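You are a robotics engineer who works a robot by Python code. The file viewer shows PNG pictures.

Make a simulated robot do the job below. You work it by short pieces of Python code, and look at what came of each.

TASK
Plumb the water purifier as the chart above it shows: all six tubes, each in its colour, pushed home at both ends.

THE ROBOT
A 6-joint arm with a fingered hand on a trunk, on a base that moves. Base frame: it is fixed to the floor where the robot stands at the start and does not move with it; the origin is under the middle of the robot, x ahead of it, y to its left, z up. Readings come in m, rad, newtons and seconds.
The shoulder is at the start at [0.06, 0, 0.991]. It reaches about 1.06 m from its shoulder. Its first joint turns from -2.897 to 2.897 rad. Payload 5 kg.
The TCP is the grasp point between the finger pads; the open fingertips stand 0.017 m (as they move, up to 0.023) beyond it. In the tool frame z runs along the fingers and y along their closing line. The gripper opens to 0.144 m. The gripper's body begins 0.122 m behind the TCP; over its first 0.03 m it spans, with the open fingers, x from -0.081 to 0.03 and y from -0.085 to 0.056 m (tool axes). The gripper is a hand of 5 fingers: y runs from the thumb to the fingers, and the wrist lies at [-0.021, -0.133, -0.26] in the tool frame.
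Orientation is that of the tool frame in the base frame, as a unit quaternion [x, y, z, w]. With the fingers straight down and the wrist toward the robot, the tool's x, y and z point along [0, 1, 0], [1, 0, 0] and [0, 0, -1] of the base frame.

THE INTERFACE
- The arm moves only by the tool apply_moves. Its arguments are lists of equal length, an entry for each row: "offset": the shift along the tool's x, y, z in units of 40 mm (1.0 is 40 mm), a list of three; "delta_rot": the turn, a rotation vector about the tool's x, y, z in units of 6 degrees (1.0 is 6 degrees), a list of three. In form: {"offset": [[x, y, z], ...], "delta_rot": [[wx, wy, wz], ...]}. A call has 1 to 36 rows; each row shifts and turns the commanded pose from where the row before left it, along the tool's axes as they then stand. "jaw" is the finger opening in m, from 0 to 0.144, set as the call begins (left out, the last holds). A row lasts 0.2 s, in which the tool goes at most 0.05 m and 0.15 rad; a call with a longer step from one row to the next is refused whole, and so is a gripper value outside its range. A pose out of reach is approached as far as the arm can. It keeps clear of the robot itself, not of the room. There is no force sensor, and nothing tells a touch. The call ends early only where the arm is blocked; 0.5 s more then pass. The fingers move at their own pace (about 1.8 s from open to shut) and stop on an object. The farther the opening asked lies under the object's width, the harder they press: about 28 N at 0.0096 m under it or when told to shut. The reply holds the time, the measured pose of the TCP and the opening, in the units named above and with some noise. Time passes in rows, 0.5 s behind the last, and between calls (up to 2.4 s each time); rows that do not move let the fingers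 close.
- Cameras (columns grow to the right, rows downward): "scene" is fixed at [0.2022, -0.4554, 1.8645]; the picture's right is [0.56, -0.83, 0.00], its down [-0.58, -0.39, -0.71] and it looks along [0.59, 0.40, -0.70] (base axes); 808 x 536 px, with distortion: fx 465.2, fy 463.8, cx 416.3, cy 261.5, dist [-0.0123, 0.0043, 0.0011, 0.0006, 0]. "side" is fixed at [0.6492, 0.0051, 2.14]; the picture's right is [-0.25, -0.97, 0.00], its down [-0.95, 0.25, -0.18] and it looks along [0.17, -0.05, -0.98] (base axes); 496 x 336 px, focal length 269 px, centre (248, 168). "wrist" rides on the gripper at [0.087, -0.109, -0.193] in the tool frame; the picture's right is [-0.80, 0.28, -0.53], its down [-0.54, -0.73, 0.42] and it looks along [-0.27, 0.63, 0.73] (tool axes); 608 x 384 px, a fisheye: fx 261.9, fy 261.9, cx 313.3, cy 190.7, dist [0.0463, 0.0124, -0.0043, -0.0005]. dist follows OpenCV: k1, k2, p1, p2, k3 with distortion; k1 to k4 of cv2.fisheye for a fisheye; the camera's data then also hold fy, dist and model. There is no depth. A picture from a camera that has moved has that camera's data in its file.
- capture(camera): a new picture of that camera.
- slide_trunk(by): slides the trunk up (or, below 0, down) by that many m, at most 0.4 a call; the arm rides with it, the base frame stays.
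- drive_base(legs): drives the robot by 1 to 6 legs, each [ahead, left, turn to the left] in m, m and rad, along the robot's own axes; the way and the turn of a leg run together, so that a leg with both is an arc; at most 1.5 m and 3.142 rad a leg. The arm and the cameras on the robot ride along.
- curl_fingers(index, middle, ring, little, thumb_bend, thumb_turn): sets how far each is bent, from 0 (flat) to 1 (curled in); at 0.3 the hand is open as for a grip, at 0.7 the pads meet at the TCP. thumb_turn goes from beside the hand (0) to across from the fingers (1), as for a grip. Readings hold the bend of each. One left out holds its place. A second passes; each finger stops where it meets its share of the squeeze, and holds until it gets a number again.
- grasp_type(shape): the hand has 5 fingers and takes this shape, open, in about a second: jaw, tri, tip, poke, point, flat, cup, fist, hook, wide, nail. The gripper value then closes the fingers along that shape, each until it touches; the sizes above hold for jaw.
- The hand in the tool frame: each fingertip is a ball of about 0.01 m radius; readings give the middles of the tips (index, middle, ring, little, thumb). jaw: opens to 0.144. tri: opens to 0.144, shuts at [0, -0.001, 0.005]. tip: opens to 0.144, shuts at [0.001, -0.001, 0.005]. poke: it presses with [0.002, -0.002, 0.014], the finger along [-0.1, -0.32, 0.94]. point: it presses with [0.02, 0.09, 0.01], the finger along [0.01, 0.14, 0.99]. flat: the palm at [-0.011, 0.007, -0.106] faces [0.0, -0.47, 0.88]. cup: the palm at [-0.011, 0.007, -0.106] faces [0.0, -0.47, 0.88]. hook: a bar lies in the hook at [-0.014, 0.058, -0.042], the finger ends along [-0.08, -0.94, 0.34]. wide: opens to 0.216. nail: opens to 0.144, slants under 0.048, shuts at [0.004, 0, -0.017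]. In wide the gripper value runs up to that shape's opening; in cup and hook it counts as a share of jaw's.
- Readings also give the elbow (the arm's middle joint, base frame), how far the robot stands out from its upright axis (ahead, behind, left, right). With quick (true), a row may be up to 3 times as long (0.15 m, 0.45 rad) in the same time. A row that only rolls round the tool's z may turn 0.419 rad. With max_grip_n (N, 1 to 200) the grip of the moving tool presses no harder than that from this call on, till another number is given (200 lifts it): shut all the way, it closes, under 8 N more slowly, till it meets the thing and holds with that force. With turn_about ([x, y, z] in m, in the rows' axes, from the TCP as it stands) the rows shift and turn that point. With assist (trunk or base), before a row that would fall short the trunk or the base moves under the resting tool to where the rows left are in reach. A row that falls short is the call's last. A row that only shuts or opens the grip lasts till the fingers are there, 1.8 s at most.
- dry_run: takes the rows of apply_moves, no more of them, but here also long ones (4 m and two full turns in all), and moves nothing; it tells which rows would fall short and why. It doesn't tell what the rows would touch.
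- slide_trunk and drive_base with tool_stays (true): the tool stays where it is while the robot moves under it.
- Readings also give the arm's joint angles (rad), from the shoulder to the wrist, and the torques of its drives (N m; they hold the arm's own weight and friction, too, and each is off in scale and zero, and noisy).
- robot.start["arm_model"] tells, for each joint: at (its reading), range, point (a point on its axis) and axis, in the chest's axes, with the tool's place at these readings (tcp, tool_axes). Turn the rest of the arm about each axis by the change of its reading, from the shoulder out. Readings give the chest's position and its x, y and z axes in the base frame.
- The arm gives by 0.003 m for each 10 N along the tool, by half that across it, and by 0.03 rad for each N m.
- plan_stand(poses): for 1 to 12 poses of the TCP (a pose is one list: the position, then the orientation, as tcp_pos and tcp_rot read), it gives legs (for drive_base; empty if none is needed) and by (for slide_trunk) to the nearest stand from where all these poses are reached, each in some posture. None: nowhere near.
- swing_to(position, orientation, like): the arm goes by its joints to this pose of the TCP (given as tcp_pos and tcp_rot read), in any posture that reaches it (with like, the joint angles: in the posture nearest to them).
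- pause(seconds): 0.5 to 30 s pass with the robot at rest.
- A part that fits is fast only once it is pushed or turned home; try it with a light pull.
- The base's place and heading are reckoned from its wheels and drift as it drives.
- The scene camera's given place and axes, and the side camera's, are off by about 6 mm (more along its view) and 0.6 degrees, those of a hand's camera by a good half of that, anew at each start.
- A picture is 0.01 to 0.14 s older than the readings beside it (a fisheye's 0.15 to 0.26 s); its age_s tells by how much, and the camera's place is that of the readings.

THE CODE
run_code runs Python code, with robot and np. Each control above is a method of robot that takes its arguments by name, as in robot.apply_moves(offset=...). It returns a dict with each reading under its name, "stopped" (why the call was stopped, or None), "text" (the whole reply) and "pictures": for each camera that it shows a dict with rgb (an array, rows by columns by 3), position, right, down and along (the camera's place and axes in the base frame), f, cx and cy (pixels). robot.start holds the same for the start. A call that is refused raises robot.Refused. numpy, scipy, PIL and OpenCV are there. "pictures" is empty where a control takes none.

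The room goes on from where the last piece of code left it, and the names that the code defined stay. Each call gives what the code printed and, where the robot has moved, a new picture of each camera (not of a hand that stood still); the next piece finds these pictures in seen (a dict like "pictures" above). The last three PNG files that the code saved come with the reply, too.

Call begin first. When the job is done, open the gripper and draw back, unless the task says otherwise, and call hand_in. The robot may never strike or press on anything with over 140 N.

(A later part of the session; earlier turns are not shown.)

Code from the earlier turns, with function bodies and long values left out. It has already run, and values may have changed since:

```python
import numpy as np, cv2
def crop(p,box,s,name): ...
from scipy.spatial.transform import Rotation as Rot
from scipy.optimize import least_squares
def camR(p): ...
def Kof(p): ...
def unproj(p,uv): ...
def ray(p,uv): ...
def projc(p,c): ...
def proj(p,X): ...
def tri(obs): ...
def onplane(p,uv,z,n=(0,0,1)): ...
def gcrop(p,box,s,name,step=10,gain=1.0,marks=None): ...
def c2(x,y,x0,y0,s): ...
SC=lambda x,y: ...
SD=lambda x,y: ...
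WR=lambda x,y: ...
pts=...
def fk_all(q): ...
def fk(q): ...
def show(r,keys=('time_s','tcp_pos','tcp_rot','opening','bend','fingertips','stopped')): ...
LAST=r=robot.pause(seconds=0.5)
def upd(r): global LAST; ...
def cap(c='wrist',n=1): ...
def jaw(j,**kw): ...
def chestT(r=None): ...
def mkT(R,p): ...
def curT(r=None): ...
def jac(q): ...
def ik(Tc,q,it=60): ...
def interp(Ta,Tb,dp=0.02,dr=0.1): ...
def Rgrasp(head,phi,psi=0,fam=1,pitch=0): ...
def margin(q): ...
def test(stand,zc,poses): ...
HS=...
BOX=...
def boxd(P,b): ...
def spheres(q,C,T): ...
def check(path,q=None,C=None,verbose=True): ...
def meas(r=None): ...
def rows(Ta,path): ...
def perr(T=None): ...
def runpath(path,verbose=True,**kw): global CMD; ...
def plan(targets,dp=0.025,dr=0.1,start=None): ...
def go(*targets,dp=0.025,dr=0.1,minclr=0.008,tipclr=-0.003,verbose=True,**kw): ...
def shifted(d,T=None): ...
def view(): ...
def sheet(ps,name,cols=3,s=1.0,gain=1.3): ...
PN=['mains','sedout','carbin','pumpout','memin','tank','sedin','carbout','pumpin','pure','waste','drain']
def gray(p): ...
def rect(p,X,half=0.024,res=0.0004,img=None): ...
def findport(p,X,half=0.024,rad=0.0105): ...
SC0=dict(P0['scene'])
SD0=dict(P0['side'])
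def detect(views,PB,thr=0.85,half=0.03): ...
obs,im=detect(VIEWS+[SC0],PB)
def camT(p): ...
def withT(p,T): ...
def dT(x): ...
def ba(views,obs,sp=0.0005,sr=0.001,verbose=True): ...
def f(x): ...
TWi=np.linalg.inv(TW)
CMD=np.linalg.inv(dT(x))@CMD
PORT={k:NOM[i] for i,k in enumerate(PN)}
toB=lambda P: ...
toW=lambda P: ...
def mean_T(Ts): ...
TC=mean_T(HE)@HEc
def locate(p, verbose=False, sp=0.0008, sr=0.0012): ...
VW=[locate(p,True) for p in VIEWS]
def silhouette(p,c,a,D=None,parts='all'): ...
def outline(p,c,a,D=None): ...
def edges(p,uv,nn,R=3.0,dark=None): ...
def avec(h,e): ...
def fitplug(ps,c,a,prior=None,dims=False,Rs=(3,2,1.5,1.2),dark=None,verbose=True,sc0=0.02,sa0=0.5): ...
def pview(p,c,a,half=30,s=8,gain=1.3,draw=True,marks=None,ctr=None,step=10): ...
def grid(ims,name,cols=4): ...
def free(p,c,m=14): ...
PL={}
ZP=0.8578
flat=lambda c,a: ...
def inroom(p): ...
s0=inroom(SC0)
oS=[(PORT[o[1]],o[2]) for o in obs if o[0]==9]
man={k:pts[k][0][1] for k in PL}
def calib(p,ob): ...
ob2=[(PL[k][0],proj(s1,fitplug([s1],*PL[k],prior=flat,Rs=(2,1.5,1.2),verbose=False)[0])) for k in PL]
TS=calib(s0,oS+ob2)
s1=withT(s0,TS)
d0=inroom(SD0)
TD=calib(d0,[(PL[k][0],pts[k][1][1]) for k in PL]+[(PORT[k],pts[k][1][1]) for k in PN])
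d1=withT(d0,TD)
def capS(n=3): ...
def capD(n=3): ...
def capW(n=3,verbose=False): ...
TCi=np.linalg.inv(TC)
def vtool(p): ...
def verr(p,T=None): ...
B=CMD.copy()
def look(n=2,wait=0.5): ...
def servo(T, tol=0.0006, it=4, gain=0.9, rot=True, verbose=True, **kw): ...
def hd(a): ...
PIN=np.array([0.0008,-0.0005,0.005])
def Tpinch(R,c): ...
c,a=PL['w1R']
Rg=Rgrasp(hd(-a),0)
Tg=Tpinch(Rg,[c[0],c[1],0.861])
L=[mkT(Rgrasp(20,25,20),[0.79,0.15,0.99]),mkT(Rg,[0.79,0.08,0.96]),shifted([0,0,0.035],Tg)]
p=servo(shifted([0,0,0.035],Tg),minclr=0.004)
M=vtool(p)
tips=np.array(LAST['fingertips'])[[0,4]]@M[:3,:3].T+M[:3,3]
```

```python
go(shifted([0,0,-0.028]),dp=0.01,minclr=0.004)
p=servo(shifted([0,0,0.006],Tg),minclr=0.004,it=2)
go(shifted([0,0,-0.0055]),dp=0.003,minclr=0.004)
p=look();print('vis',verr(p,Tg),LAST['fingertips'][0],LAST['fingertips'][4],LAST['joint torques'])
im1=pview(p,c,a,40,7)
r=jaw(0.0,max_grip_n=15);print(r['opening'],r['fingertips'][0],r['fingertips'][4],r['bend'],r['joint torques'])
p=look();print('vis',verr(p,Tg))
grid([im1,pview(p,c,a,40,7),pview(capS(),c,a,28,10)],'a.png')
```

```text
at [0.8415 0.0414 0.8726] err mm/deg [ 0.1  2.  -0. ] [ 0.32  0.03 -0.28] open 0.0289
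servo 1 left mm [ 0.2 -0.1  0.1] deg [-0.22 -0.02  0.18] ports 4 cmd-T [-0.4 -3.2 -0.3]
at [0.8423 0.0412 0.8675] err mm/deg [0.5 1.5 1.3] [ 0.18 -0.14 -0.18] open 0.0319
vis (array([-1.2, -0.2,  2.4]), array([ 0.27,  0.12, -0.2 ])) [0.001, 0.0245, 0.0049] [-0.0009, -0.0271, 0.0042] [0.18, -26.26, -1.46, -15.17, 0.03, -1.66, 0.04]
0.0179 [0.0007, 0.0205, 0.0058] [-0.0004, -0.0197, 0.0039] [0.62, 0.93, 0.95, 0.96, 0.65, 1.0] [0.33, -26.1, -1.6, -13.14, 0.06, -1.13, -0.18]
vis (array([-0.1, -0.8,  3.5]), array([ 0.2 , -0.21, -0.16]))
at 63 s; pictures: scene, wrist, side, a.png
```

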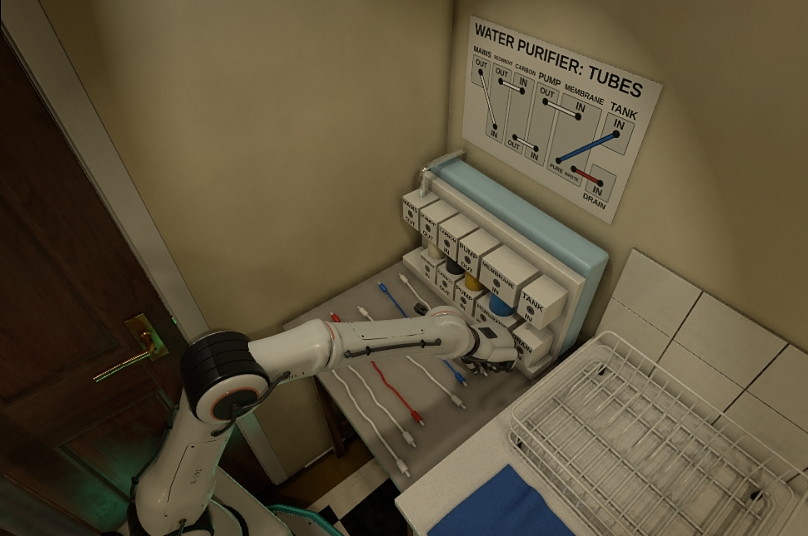

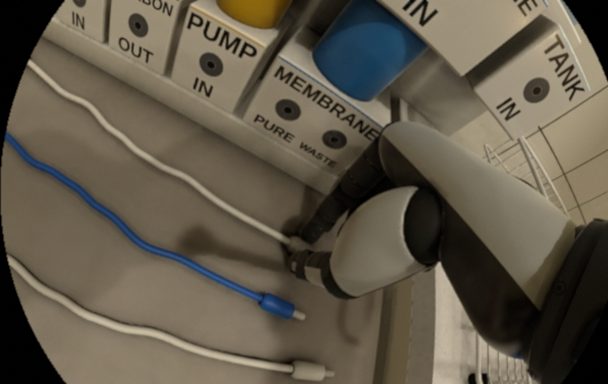

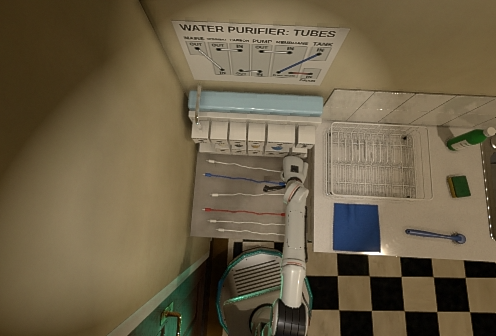

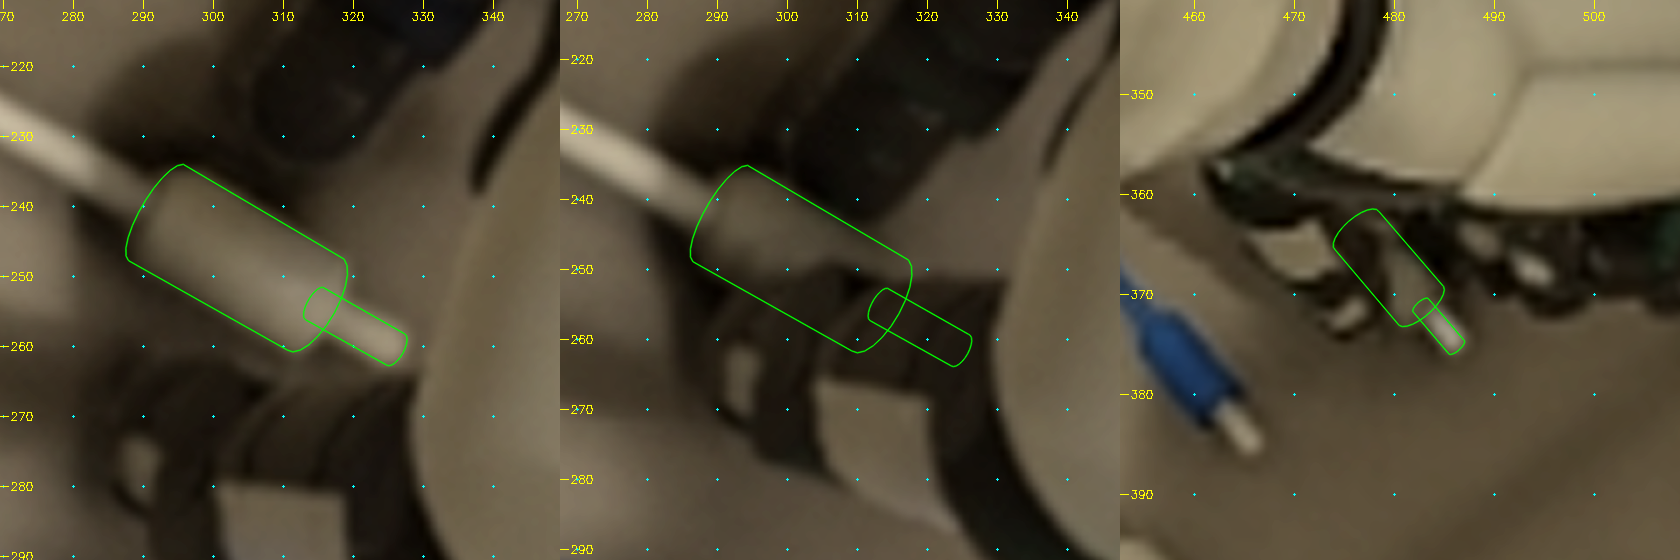

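```python
ims=[]
for dz in (0.004,0.008,0.02):
    r=go(shifted([0,0,dz]),dp=0.004,minclr=0.003);p=look();print('vis',verr(p,Tg),r['opening'],LAST['fingertips'][0],LAST['fingertips'][4],LAST['joint torques'])
    M=vtool(p);cc=(M@np.r_[PIN,1])[:3];ims+=[pview(p,cc,a,40,6,draw=False),pview(capS(),cc,a,24,10,draw=False)]
grid(ims[::2]+ims[1::2],'a.png',3)
```

```text
at [0.8417 0.0417 0.8744] err mm/deg [-0.1  1.9  4.2] [ 0.36 -0.29 -0.34] open 0.0083
vis (array([-0.8, -0.8,  7.8]), array([ 0.25,  0.  , -0.23])) 0.0083 [0.002, 0.0128, 0.0063] [-0.0001, -0.0116, 0.0039] [0.2, -26.0, -1.21, -14.06, -0.05, -2.12, 0.11]
at [0.841  0.0412 0.879 ] err mm/deg [-0.7  1.4  0.8] [ 0.41 -0.04 -0.34] open 0.0
vis (array([-0.9, -0.1, 13.3]), array([ 0.23,  0.01, -0.22])) 0.0 [0.0049, 0.006, 0.0058] [0.0008, -0.0072, 0.0043] [0.47, -28.99, -1.35, -15.81, 0.17, -2.12, 0.04]
at [0.8416 0.041  0.9003] err mm/deg [-0.2  1.3  2.1] [ 0.25 -0.06 -0.34] open 0.0
vis (array([-0.4, -1.1, 34.3]), array([ 0.3 ,  0.1 , -0.19])) 0.0 [0.0028, 0.0054, 0.0066] [0.0, -0.0072, 0.0042] [-0.23, -28.35, -1.08, -16.86, 0.09, -2.02, 0.04]
at 68 s; pictures: scene, wrist, side, a.png
```

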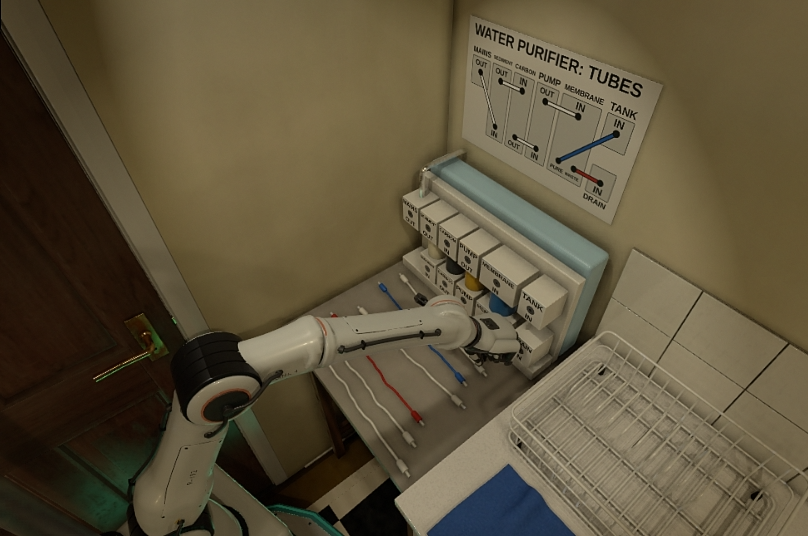

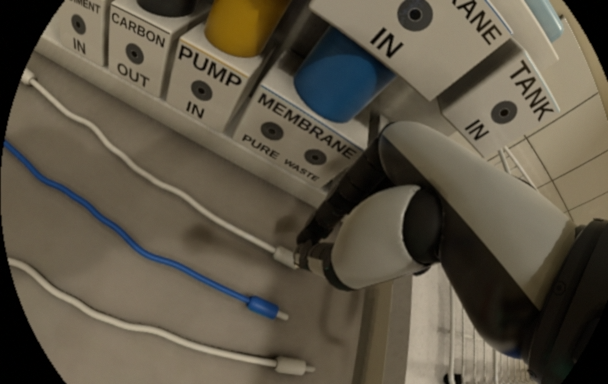

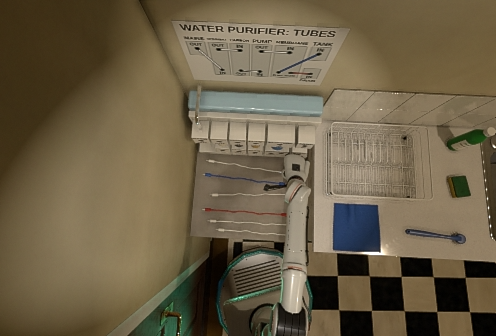

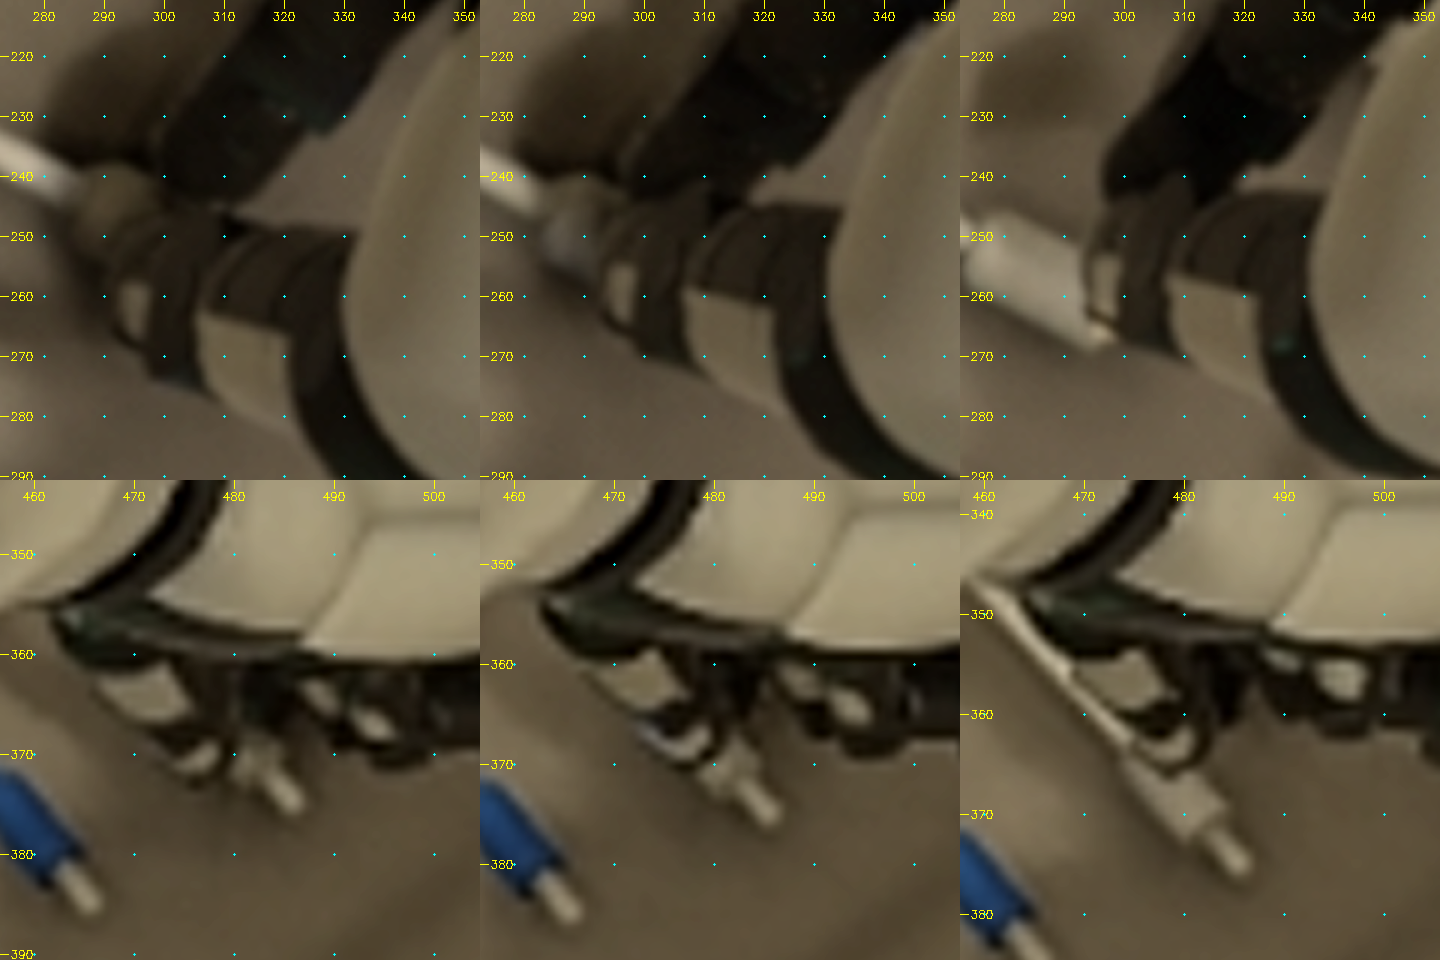

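```python
al=s1['along'];ctr=s1['position']+0.6*al
def Rfrom(x=None,y=None,z=None):
    if x is not None: x=x/np.linalg.norm(x);z=z-x*(z@x);z/=np.linalg.norm(z);y=np.cross(z,x)
    else: y=y/np.linalg.norm(y);z=z-y*(z@y);z/=np.linalg.norm(z);x=np.cross(y,z)
    return np.stack([x,y,z],1)
Ta=mkT(Rfrom(x=al,z=np.array([1,-0.3,-0.45])),ctr);Tb=mkT(Rfrom(y=-al,z=np.array([0.9,-0.3,0.])),ctr)
L=[shifted([-0.08,0,0.1]),mkT(Rgrasp(70,10),[0.68,0.03,1.2]),Ta]
check(plan(L));check(plan(L+[Tb]))
```

```text
{'err': np.float64(0.0), 'margin': np.float64(-0.24), 'maxdq': np.float64(0.57), 'minq6': np.float64(0.25), 'q': array([ 0.5 , -0.8 ,  2.22, -3.1 ,  0.29,  2.07]), 'tips': (0.0495, 'itip', 'table', 0), 'body': (0.0223, 'iPIP', 'pur', 0)}
{'err': np.float64(0.0), 'margin': np.float64(-0.24), 'maxdq': np.float64(0.57), 'minq6': np.float64(0.25), 'q': array([ 0.08, -0.5 ,  2.25, -2.74,  1.7 ,  2.38]), 'tips': (0.0495, 'itip', 'table', 0), 'body': (0.0223, 'iPIP', 'pur', 0)}
at 68 s; pictures: none, as the robot has not moved
```

```python
pre=[shifted([-0.08,0,0.1]),mkT(Rgrasp(70,10),[0.68,0.03,1.2])]
qp=check(plan(pre),verbose=False)['qf']
ctr=np.array([0.66,0.0,1.36]);al=ctr-s1['position'];print(np.linalg.norm(al));al/=np.linalg.norm(al)
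e1=np.cross(al,[0,0,1]);e1/=np.linalg.norm(e1);e2=np.cross(al,e1)
cand={}
for nm in ('x+','x-','y+','y-'):
    for t in range(0,360,30):
        z=np.cos(np.radians(t))*e1+np.sin(np.radians(t))*e2;sg=1 if nm[1]=='+' else -1
        T=mkT(Rfrom(x=sg*al,z=z) if nm[0]=='x' else Rfrom(y=sg*al,z=z),ctr)
        c_=check(plan([T],start=pre[-1]),q=qp,verbose=False)
        if c_['err']<1e-3 and c_['margin']>0.2 and c_['maxdq']<0.45: print(nm,t,c_['q'],c_['margin'],c_['maxdq'],c_['body']);cand[nm,t]=T
```

```text
0.6997512611471057
x+ 30 [-0.03 -0.4   1.93 -1.97  1.15  0.48] 0.63 0.13 (0.2178, 'lPIP', 'rack', 0)
x+ 60 [-0.05 -0.02  1.33 -1.8   1.77 -0.11] 1.06 0.15 (0.1814, 'wrist', 'wallL', 10)
x- 240 [ 0.87  0.17  1.99  1.62  2.18 -1.29] 0.58 0.15 (0.0842, 'wrist', 'rack', 21)
y+ 0 [ 0.21 -0.46  1.76 -0.69  0.91 -2.01] 0.8 0.13 (0.2122, 'lPIP', 'rack', 0)
y+ 30 [ 0.14 -0.08  1.2  -0.99  1.67 -1.97] 1.03 0.09 (0.2122, 'lPIP', 'rack', 0)
y+ 240 [1.02 0.3  1.44 0.52 2.57 0.01] 0.27 0.11 (0.183, 'palm', 'rack', 20)
y+ 270 [ 1.05 -0.07  1.92  1.05  1.98  0.65] 0.65 0.08 (0.1769, 'lPIP', 'rack', 9)
y+ 300 [ 0.95 -0.45  2.17  1.36  1.27  1.38] 0.4 0.11 (0.173, 'lPIP', 'rack', 9)
at 68 s; pictures: none, as the robot has not moved
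```

```python
def toolgrid(p,M,plane,half=0.075,s=0.00025,ctr=(0,0,-0.035),gain=2.2,gam=0.7):
    # picture warped onto a plane of the tool frame, grid of 10 mm
    g=np.arange(-half,half,s);A,B=np.meshgrid(g,g);P=np.zeros(A.shape+(3,))+ctr;P[...,plane]+=A;P[...,2]+=B
    uv=proj(p,P.reshape(-1,3)@M[:3,:3].T+M[:3,3]).reshape(*A.shape,2).astype(np.float32)
    im=cv2.remap(p['rgbf'],uv[...,0],uv[...,1],cv2.INTER_CUBIC);im=(255*np.clip(im/255*gain,0,1)**gam).astype(np.uint8).copy()
    T=lambda a,b:(int((a-ctr[plane]+half)/s),int((b-ctr[2]+half)/s))
    for a in np.arange(-0.1,0.1,0.01):
        cv2.putText(im,'%d'%round(a*1000),(T(a,0)[0]-10,12),0,0.35,(255,0,0),1);cv2.putText(im,'%d'%round(a*1000),(2,T(0,a)[1]+4),0,0.35,(255,0,0),1)
        for b in np.arange(-0.1,0.1,0.01): cv2.circle(im,T(a,b),1,(0,255,255),-1)
    for t in p['r']['fingertips']: cv2.drawMarker(im,T(t[plane],t[2]),(255,0,255),cv2.MARKER_CROSS,9,1)
    return im
jaw(0.03);go(*pre,minclr=0.004);ims=[]
for key,pl in ((('x+',30),1),(('y+',0),0)):
    go(cand[key])
    for sh in ('tip','nail'):
        upd(robot.grasp_type(shape=sh));jaw(0.016);p=look();print(sh,LAST['opening'],LAST['fingertips'])
        ims.append(toolgrid(capS(5),vtool(p),pl,ctr=(0 if pl else -0.02,0,-0.04),gain=1.6))
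grid(ims,'a.png',2)
```

```text
at [0.6806 0.0303 1.1999] err mm/deg [ 0.6  0.3 -0.1] [ 0.2   0.23 -0.14] open 0.0287
at [0.6597 0.0022 1.3616] err mm/deg [-0.3  2.2  1.6] [0.31 0.16 0.02] open 0.0287
tip 0.0151 [[0.0011, 0.0164, 0.0061], [-0.0126, -0.0053, -0.0675], [-0.0353, -0.0097, -0.0774], [-0.0521, -0.011, -0.0864], [0.0, -0.02, 0.0044]]
nail 0.0172 [[0.0048, 0.0189, -0.0164], [-0.0115, -0.0057, -0.0667], [-0.0353, -0.0097, -0.0774], [-0.0518, -0.012, -0.0862], [0.0028, -0.0189, -0.018]]
at [6.5930e-01 8.0000e-04 1.3598e+00] err mm/deg [-0.7  0.8 -0.2] [0.1  0.07 0.06] open 0.0172
tip 0.016 [[0.0005, 0.0174, 0.0054], [-0.0136, -0.0052, -0.0655], [-0.0353, -0.0097, -0.0774], [-0.0516, -0.0109, -0.0873], [-0.0003, -0.0204, 0.0039]]
nail 0.0145 [[0.0041, 0.0175, -0.0158], [-0.0118, -0.0053, -0.0671], [-0.0346, -0.0098, -0.0776], [-0.0514, -0.0118, -0.0876], [0.0026, -0.0192, -0.0177]]
at 98 s; pictures: scene, wrist, side, a.png
```

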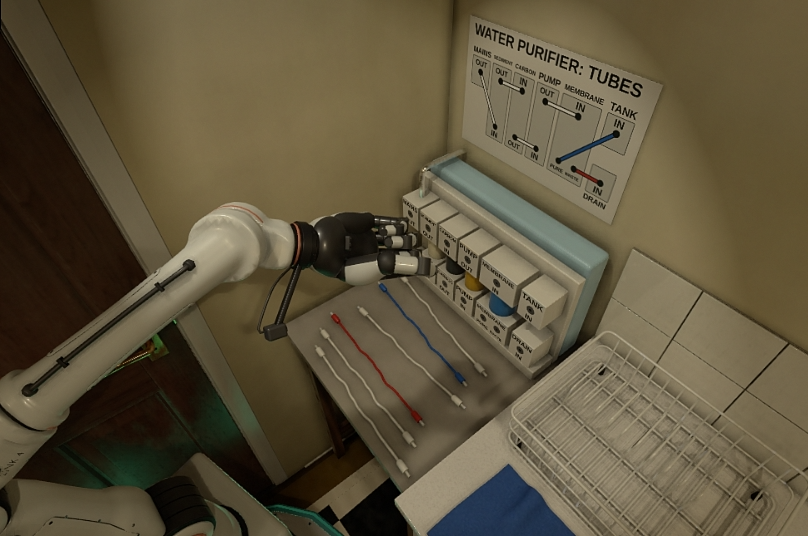

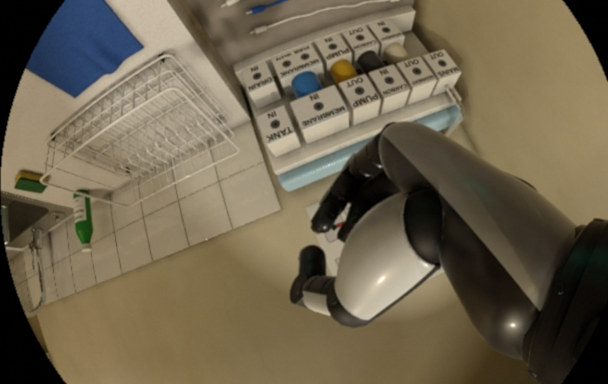

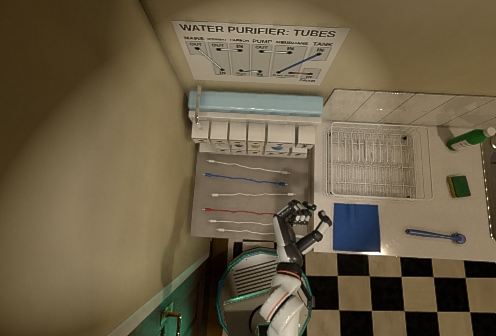

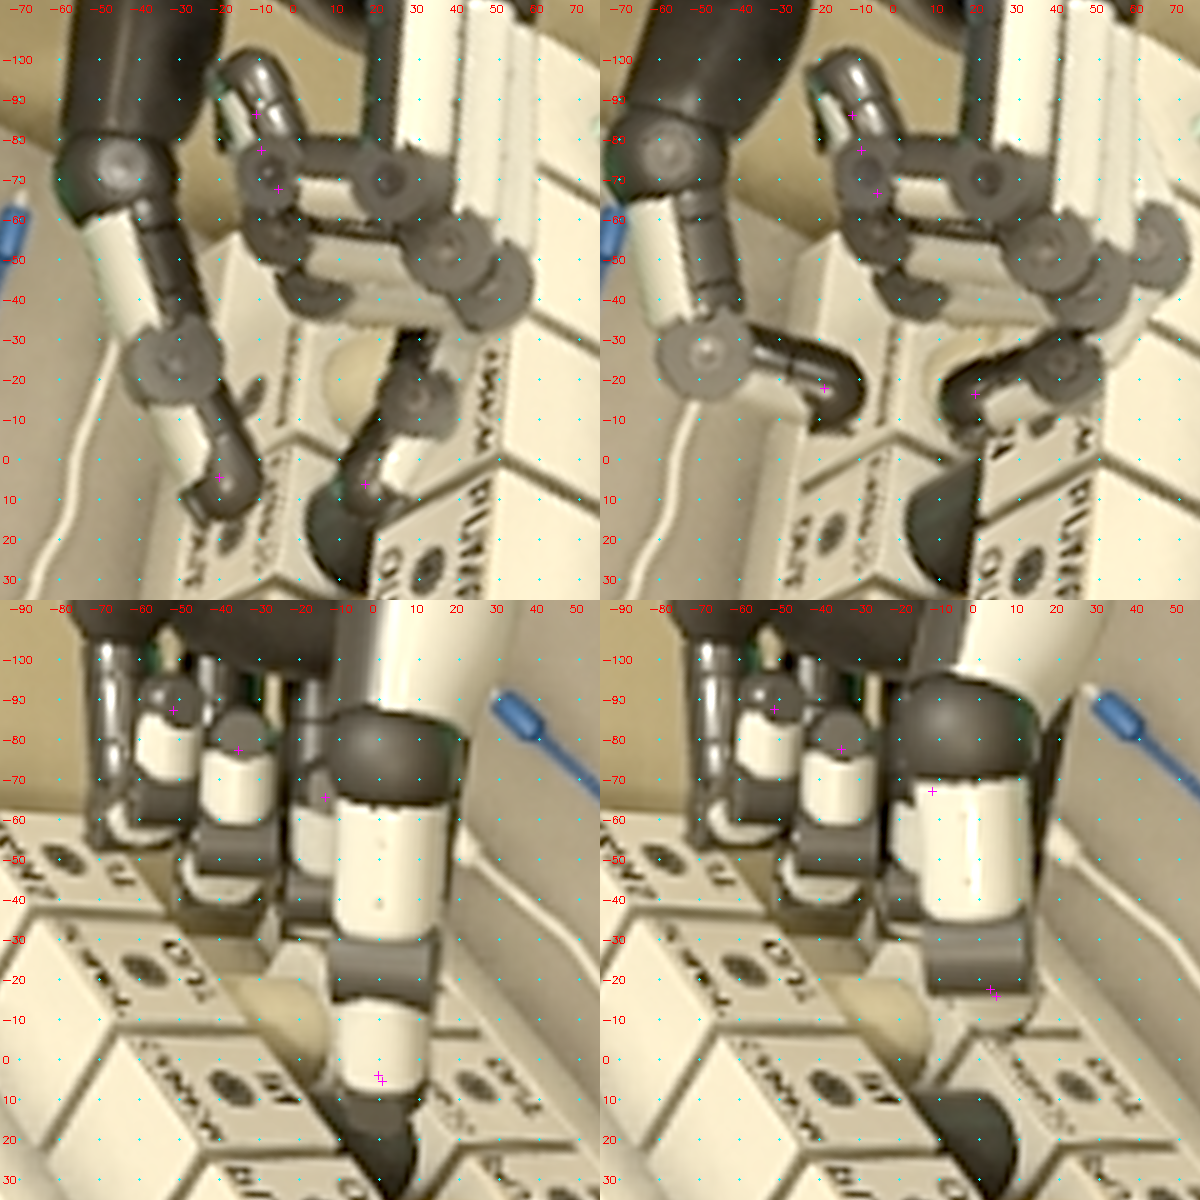

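```python
HS[:]=[[0,.018,.005,.0125],[0,-.018,.005,.0125],[.002,.031,-.017,.011],[.008,.052,-.05,.012],[.01,.04,-.1,.015],
[-.016,.048,-.044,.012],[-.04,.038,-.046,.013],[-.063,.024,-.064,.012],[-.052,-.012,-.092,.012],[0,-.033,-.024,.013],[0.002,-.046,-.072,.016],[0.005,-.05,-.11,.026],
[-.022,0.005,-.12,.05],[-.02,-.05,-.16,.055],[-.021,-.09,-.21,.055],[-.021,-.133,-.26,.065],[.09,-.115,-.20,.028]]
upd(robot.grasp_type(shape='tip'));jaw(0.028,max_grip_n=10)
go(pre[1],mkT(Rg,[0.78,0.06,0.96]),minclr=0.004)
p=look();c,a,_=fitplug([p,capS()],*PL['w1R'],prior=flat);PL['w1R']=(c,a)
Tg=Tpinch(Rg,[c[0],c[1],0.8645])
go(shifted([0,0,0.035],Tg),minclr=0.004);go(shifted([0,0,0.008],Tg),dp=0.01,minclr=0.004)
p=servo(shifted([0,0,0.005],Tg),minclr=0.003,it=3)
for i in range(5):
    go(shifted([0,0,-0.0012]),minclr=0.003,verbose=False);p=look(1);e=verr(p,Tg)[0];print(e,LAST['joint torques'],LAST['fingertips'][0],LAST['fingertips'][4])
    if e[2]<0.3:break
r=jaw(0.0,max_grip_n=10);print(r['opening'],r['fingertips'][0],r['fingertips'][4],r['bend'],r['joint torques'])
p=look();print('vis',verr(p,Tg),LAST['opening'])
grid([pview(p,c,a,40,7),pview(capS(),c,a,28,10)],'a.png')
```

```text
at [0.7781 0.0614 0.9603] err mm/deg [-1.9  1.4  0.3] [ 0.39  0.12 -0.02] open 0.0273
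c [840.5  43.8 857.8] head -94.8 elev -0.0 n 88 cost/n 0.26 
at [0.8402 0.0413 0.9039] err mm/deg [-0.7 -1.6 -0.6] [ 0.47  0.21 -0.02] open 0.0273
at [0.8398 0.0454 0.8777] err mm/deg [-1.1  2.5  0.2] [ 0.41 -0.04 -0.02] open 0.0273
servo 3 left mm [0.2 0.  0.4] deg [-0.44 -0.01  0.09] ports 4 cmd-T [ 0.8 -3.8 -1.8]
[ 0.1 -0.3  3.5] [-0.2, -29.19, -0.61, -16.5, 0.23, -2.16, 0.05] [0.0, 0.0246, 0.0058] [0.0001, -0.0249, 0.0041]
[0.6 0.  1.9] [-0.58, -29.28, -1.61, -16.02, 0.16, -2.11, 0.06] [0.0, 0.0246, 0.0058] [0.0001, -0.0249, 0.0041]
[ 0.7 -0.8  1. ] [0.22, -29.29, -0.94, -15.78, 0.13, -2.08, 0.04] [0.0, 0.0246, 0.0058] [0.0001, -0.0249, 0.0041]
[ 0.7 -0.8  1.1] [-0.57, -28.82, -1.42, -16.03, 0.29, -2.18, 0.05] [0.0, 0.0246, 0.0058] [0.0001, -0.0249, 0.0041]
[ 1.3 -1.5 -0.8] [-0.66, -29.03, -1.1, -15.13, 0.16, -2.03, 0.02] [0.0, 0.0246, 0.0058] [0.0001, -0.0249, 0.0041]
0.0096 [0.0021, 0.0127, 0.0063] [0.0003, -0.0156, 0.0045] [0.68, 0.95, 0.96, 0.97, 0.67, 1.0] [-0.58, -28.75, -1.44, -15.38, 0.04, -1.86, 0.05]
vis (array([ 1.1, -1.4, -1. ]), array([ 0.43, -0.04, -0.11])) 0.0091
at 123 s; pictures: scene, wrist, side, a.png
```

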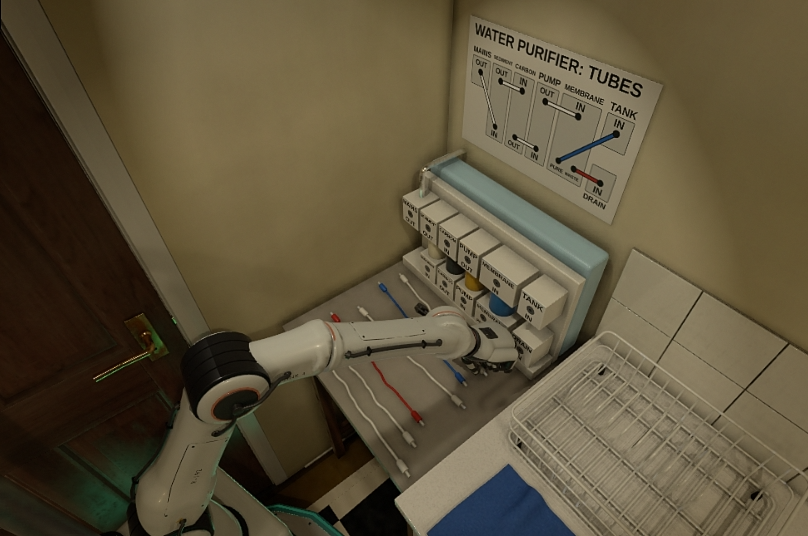

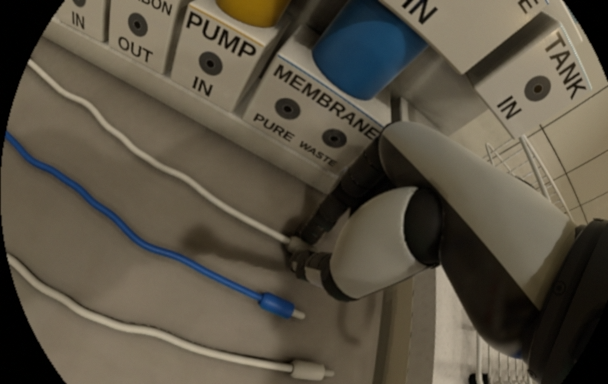

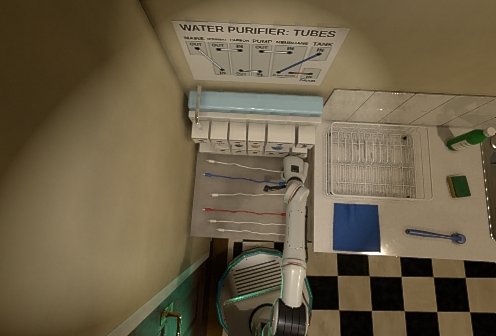

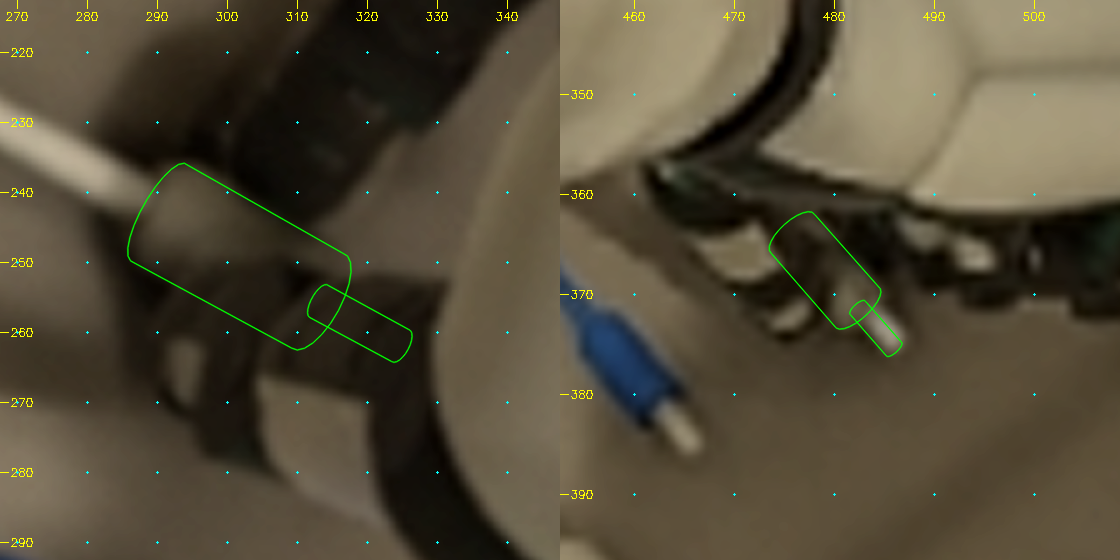

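```python
ims=[]
for dz in (0.004,0.008,0.02):
    r=go(shifted([0,0,dz]),dp=0.008,minclr=0.003,verbose=False);o1=r['opening'];p=look();print('vis',verr(p,Tg),o1,LAST['opening'],LAST['fingertips'][0],LAST['fingertips'][4],LAST['joint torques'])
    M=vtool(p);cc=(M@np.r_[PIN,1])[:3];ims+=[pview(p,cc,a,40,5,draw=False),pview(capS(),cc,a,20,10,draw=False)]
grid(ims[::2]+ims[1::2],'a.png',3)
```

```text
vis (array([ 1.8, -0.9,  5.6]), array([ 0.4 , -0.13, -0.11])) 0.0086 0.005 [0.0016, 0.0057, 0.004] [0.001, -0.0089, 0.0022] [-0.02, -26.78, -1.07, -14.23, 0.1, -1.58, -0.01]
vis (array([ 0.9, -1.5, 11.4]), array([ 0.42, -0.03, -0.15])) 0.0034 0.0001 [0.0016, 0.0057, 0.0061] [0.0, -0.0092, 0.0051] [-0.79, -28.49, -1.1, -16.64, 0.13, -2.18, -0.07]
vis (array([ 0.2, -1.1, 30. ]), array([ 0.51,  0.09, -0.06])) 0.0001 0.0001 [0.0033, 0.0036, 0.004] [0.0, -0.0109, 0.0048] [-0.14, -29.22, -0.71, -16.14, 0.17, -2.12, 0.0]
at 134 s; pictures: scene, wrist, side, a.png
```

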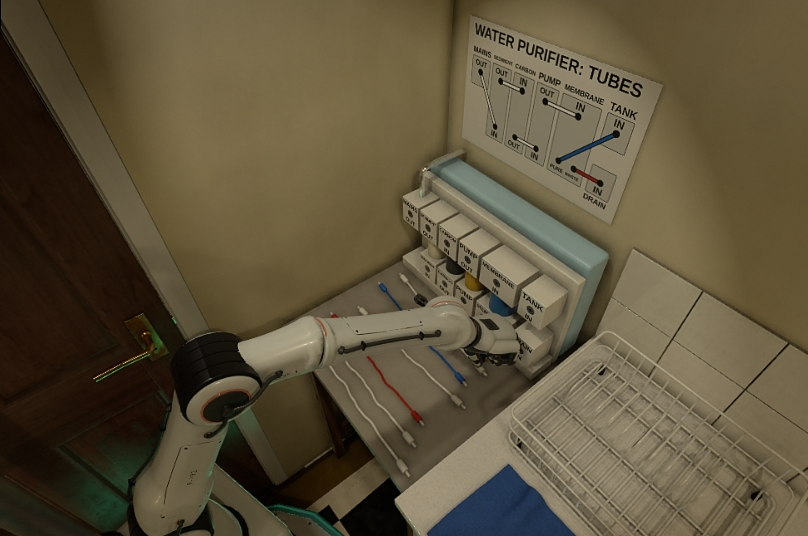

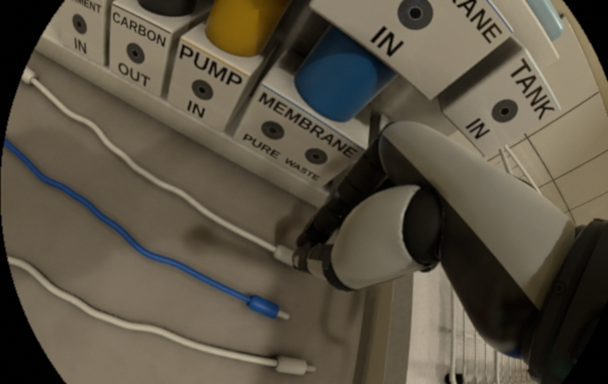

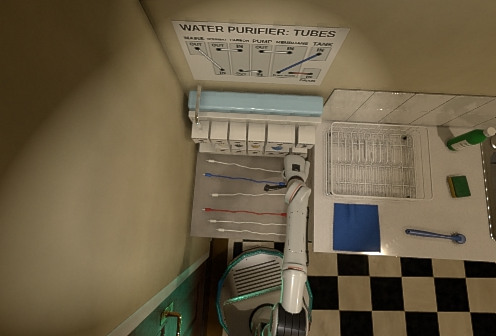

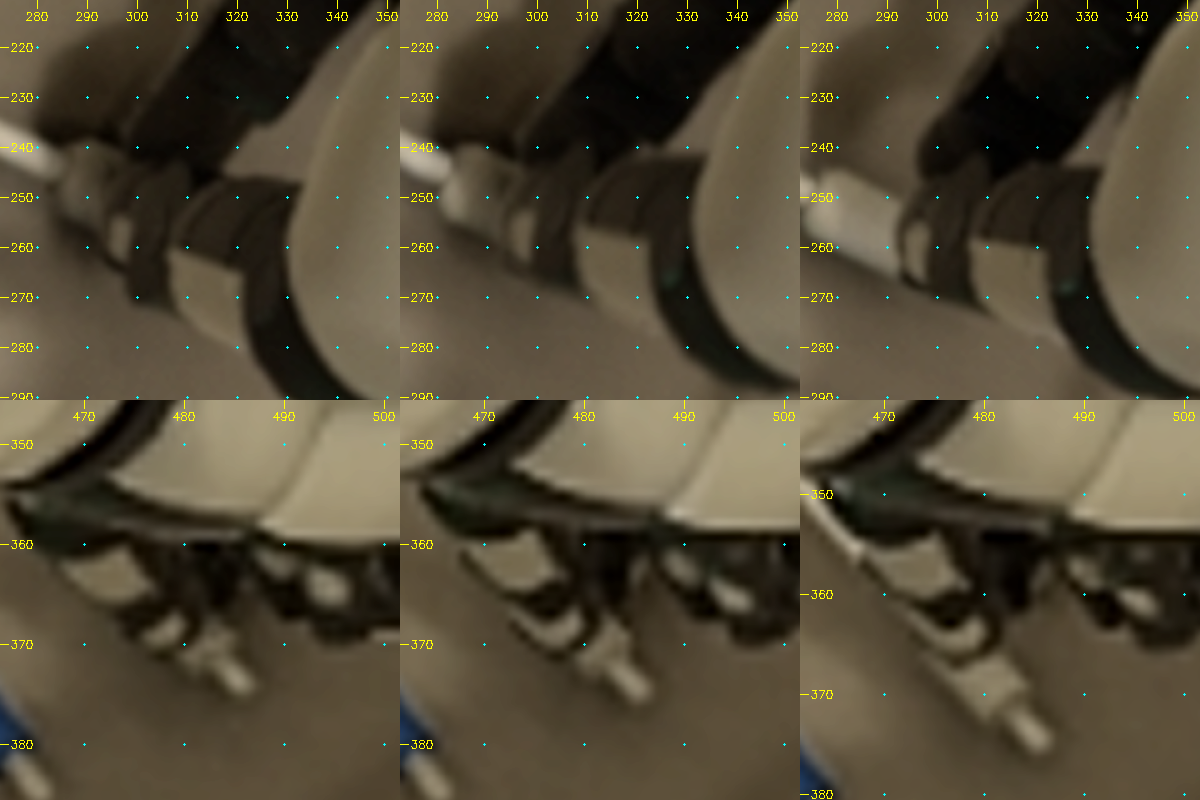

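```python
HS_tip=HS.copy()
HS_nail=HS.copy()
HS_nail[0]=[.004,.022,-.0165,.0095];HS_nail[1]=[.003,-.022,-.0175,.0095];HS_nail[2]=[.006,.044,-.024,.010];HS_nail[3]=[.01,.066,-.055,.011]
HS_nail[9]=[0.0,-.053,-.027,.012];HS_nail[10]=[0,-.062,-.076,.016];HS_nail[11]=[0.005,-.056,-.115,.026]
PINn=np.array([0.0035,-0.0005,-0.017])
jaw(0.03);go(shifted([-0.08,0.02,0.06]),minclr=0.004)
upd(robot.grasp_type(shape='nail'));r=jaw(0.027);HS=HS_nail;PIN=PINn;print(r['opening'],r['fingertips'])
c,a=PL['blL'];Rg=Rgrasp(hd(a),18);Tg=Tpinch(Rg,[c[0],c[1],0.8605])
check(plan([shifted([0,0,0.05],Tg),Tg]))
go(shifted([-0.01,0,0.06],Tg));p=look();c,a,_=fitplug([p,capS()],c,a,prior=flat)
Tg=Tpinch(Rg,[c[0]-a[0]*0.002,c[1]-a[1]*0.002,0.8605])
go(shifted([0,0,0.012],Tg),dp=0.012,minclr=0.003)
p=servo(shifted([0,0,0.006],Tg),minclr=0.002,it=3)
for i in range(7):
    go(shifted([0,0,-0.0012]),minclr=-0.002,verbose=False);p=look(1);e=verr(p,Tg)[0];print(e,np.round((CMD[2,3]-Tg[2,3])*1000,1),LAST['joint torques'],LAST['fingertips'][0],LAST['fingertips'][4])
    if e[2]<0.0:break
grid([pview(p,c,a,40,7),pview(capS(),c,a,28,10)],'a.png')
```

```text
at [0.7603 0.0587 0.9605] err mm/deg [-1.4 -0.4  1.7] [ 0.36 -0.29 -0.18] open 0.0299
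0.0288 [[0.0039, 0.0243, -0.0153], [-0.0126, -0.0053, -0.0673], [-0.0348, -0.0099, -0.0787], [-0.0513, -0.0128, -0.0882], [0.0027, -0.0246, -0.018]]
{'err': np.float64(0.0), 'margin': np.float64(0.74), 'maxdq': np.float64(0.06), 'minq6': np.float64(0.33), 'q': array([-0.12,  0.51,  1.66, -0.35,  0.33,  0.76]), 'tips': (0.0004, 'itip', 'table', 16), 'body': (0.0066, 'tIP', 'table', 16)}
at [0.8005 0.4163 0.9088] err mm/deg [1.5 2.1 5.5] [ 0.08 -0.1   0.1 ] open 0.0273
c [807.7 413.  857.8] head 80.9 elev -0.0 n 67 cost/n 0.35 
at [0.8084 0.4175 0.8599] err mm/deg [0.4 4.6 4.6] [ 0.16 -0.    0.02] open 0.0273
servo 3 left mm [-1.1  0.9  0.3] deg [-0.11  0.16 -0.07] ports 1 cmd-T [ 0.8 -2.9 -5.2]
[ 1.1 -1.5  5.5] -0.4 [0.09, -29.86, -1.38, -15.54, -0.2, -2.27, 0.06] [0.0039, 0.0243, -0.0153] [0.0027, -0.0246, -0.018]
[ 1.5 -0.5  2.8] -1.6 [-0.27, -30.43, -1.12, -15.38, -0.22, -2.24, 0.01] [0.0039, 0.0243, -0.0153] [0.0027, -0.0246, -0.018]
[1.  0.1 1.6] -2.8 [-0.04, -30.0, -1.06, -15.25, -0.18, -2.1, -0.03] [0.0039, 0.0243, -0.0153] [0.0027, -0.0246, -0.018]
{'err': np.float64(0.0), 'margin': np.float64(0.9), 'maxdq': 0, 'minq6': np.float64(0.31), 'q': array([-0.11,  0.51,  1.66, -0.34,  0.31,  0.75]), 'tips': (-0.0036, 'itip', 'table', 0), 'body': (0.0026, 'tIP', 'table', 0), 'qf': array([-0.1068931 ,  0.51223262,  0.        ,  1.66358466, -0.34237276,
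        0.31027086,  0.75294744])}
Traceback (most recent call last):
  File "code27", line 16, in <module>
    go(shifted([0,0,-0.0012]),minclr=-0.002,verbose=False);p=look(1);e=verr(p,Tg)[0];print(e,np.round((CMD[2,3]-Tg[2,3])*1000,1),LAST['joint torques'],LAST['fingertips'][0],LAST['fingertips'][4])
    ~~^^^^^^^^^^^^^^^^^^^^^^^^^^^^^^^^^^^^^^^^^^^^^^^^^^^^
  File "code9", line 60, in go
    print(c);raise RuntimeError('path refused by my check')
             ^^^^^^^^^^^^^^^^^^^^^^^^^^^^^^^^^^^^^^^^^^^^^^
RuntimeError: path refused by my check
at 155 s; pictures: scene, wrist, side
```

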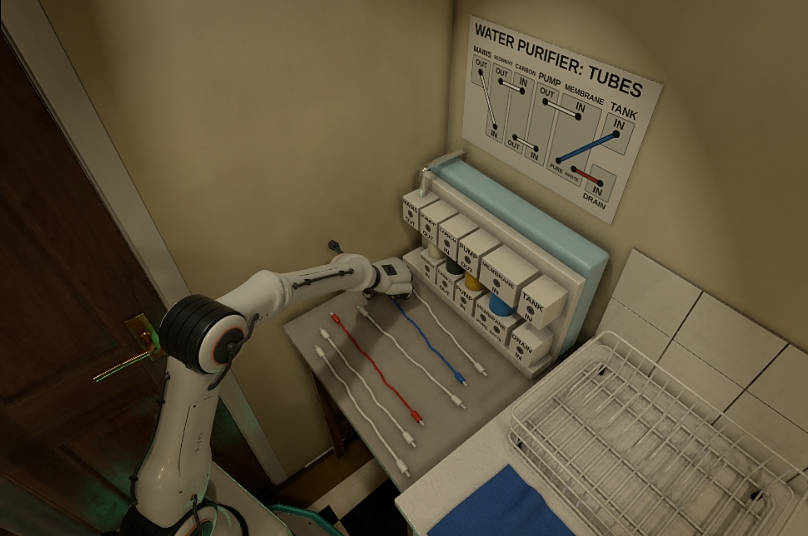

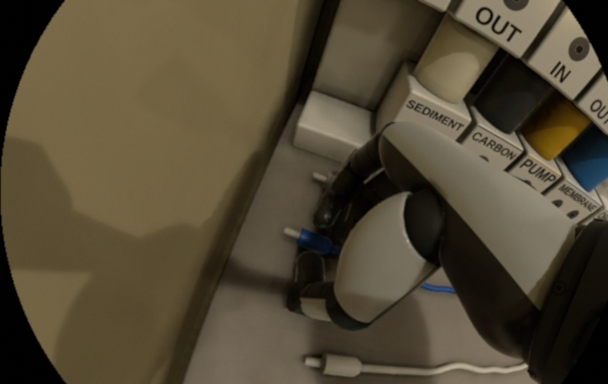

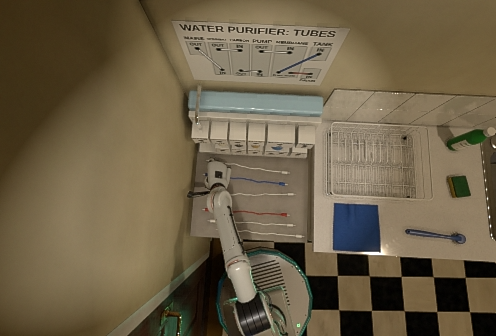

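```python
def rebase(p):
    global CMD
    CMD=CMD.copy();CMD[:3,3]=vtool(p)[:3,3]
def servo(T,tol=0.0006,it=4,gain=0.9,rot=True,verbose=True,**kw):
    global CMD
    for i in range(it+1):
        p=look(1);M=vtool(p);e=T[:3,3]-M[:3,3];rv=Rot.from_matrix(T[:3,:3]@M[:3,:3].T).as_rotvec();rebase(p)
        if np.linalg.norm(e)<(tol if p['nports']>2 else 2*tol) or i==it or np.linalg.norm(e)>0.015: break
        if rot and np.linalg.norm(rv)>0.012: CMD[:3,:3]=M[:3,:3]
        N=shifted(e*gain);N[:3,:3]=T[:3,:3]
        go(N,verbose=False,**kw)
    if verbose: print('servo',i,'left mm',np.round(e*1000,1),'deg',np.round(np.degrees(rv),2),'ports',p['nports'])
    return p
def fing(): return 'open %.4f idx %s th %s tq %s'%(LAST['opening'],LAST['fingertips'][0],LAST['fingertips'][4],LAST['joint torques'])
rebase(p)
go(shifted([0,0,-0.001]),minclr=-0.002,verbose=False);p=look();print(verr(p,Tg)[0],fing())
im0=pview(p,c,a,36,7,gain=2)
r=jaw(0.0,max_grip_n=5);print(fing())
p=look(wait=1.0);print(verr(p,Tg)[0],fing())
im1=pview(p,c,a,36,7,gain=2)
go(shifted([0,0,0.024]),dp=0.008,minclr=-0.002);p=look();print(verr(p,Tg)[0],fing())
grid([im0,im1,pview(p,c+[0,0,.023],a,36,7,gain=2)],'a.png')
```

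```text
[1.  0.2 1.3] open 0.0273 idx [0.0022, 0.0238, -0.0165] th [0.0027, -0.0246, -0.018] tq [-0.75, -28.55, -1.33, -14.35, -0.26, -1.84, -0.08]
open 0.0161 idx [0.0052, 0.0156, -0.0169] th [0.0032, -0.0185, -0.0181] tq [-0.59, -29.0, -1.4, -14.4, -0.18, -2.18, -0.13]
[-0.4  0.3 -1. ] open 0.0097 idx [0.0051, 0.0128, -0.0154] th [0.0022, -0.0171, -0.0191] tq [-0.04, -28.92, -1.03, -14.86, -0.34, -2.08, -0.1]
at [0.8094 0.4139 0.8653] err mm/deg [ 0.3  0.9 -2.6] [ 0.08 -0.1   0.1 ] open 0.0026
[-0.   1.4 23.3] open 0.0000 idx [0.004, 0.0085, -0.0151] th [0.0027, -0.0104, -0.0176] tq [-0.25, -29.89, -1.26, -15.99, -0.2, -2.41, 0.01]
at 159 s; pictures: scene, wrist, side, a.png
```

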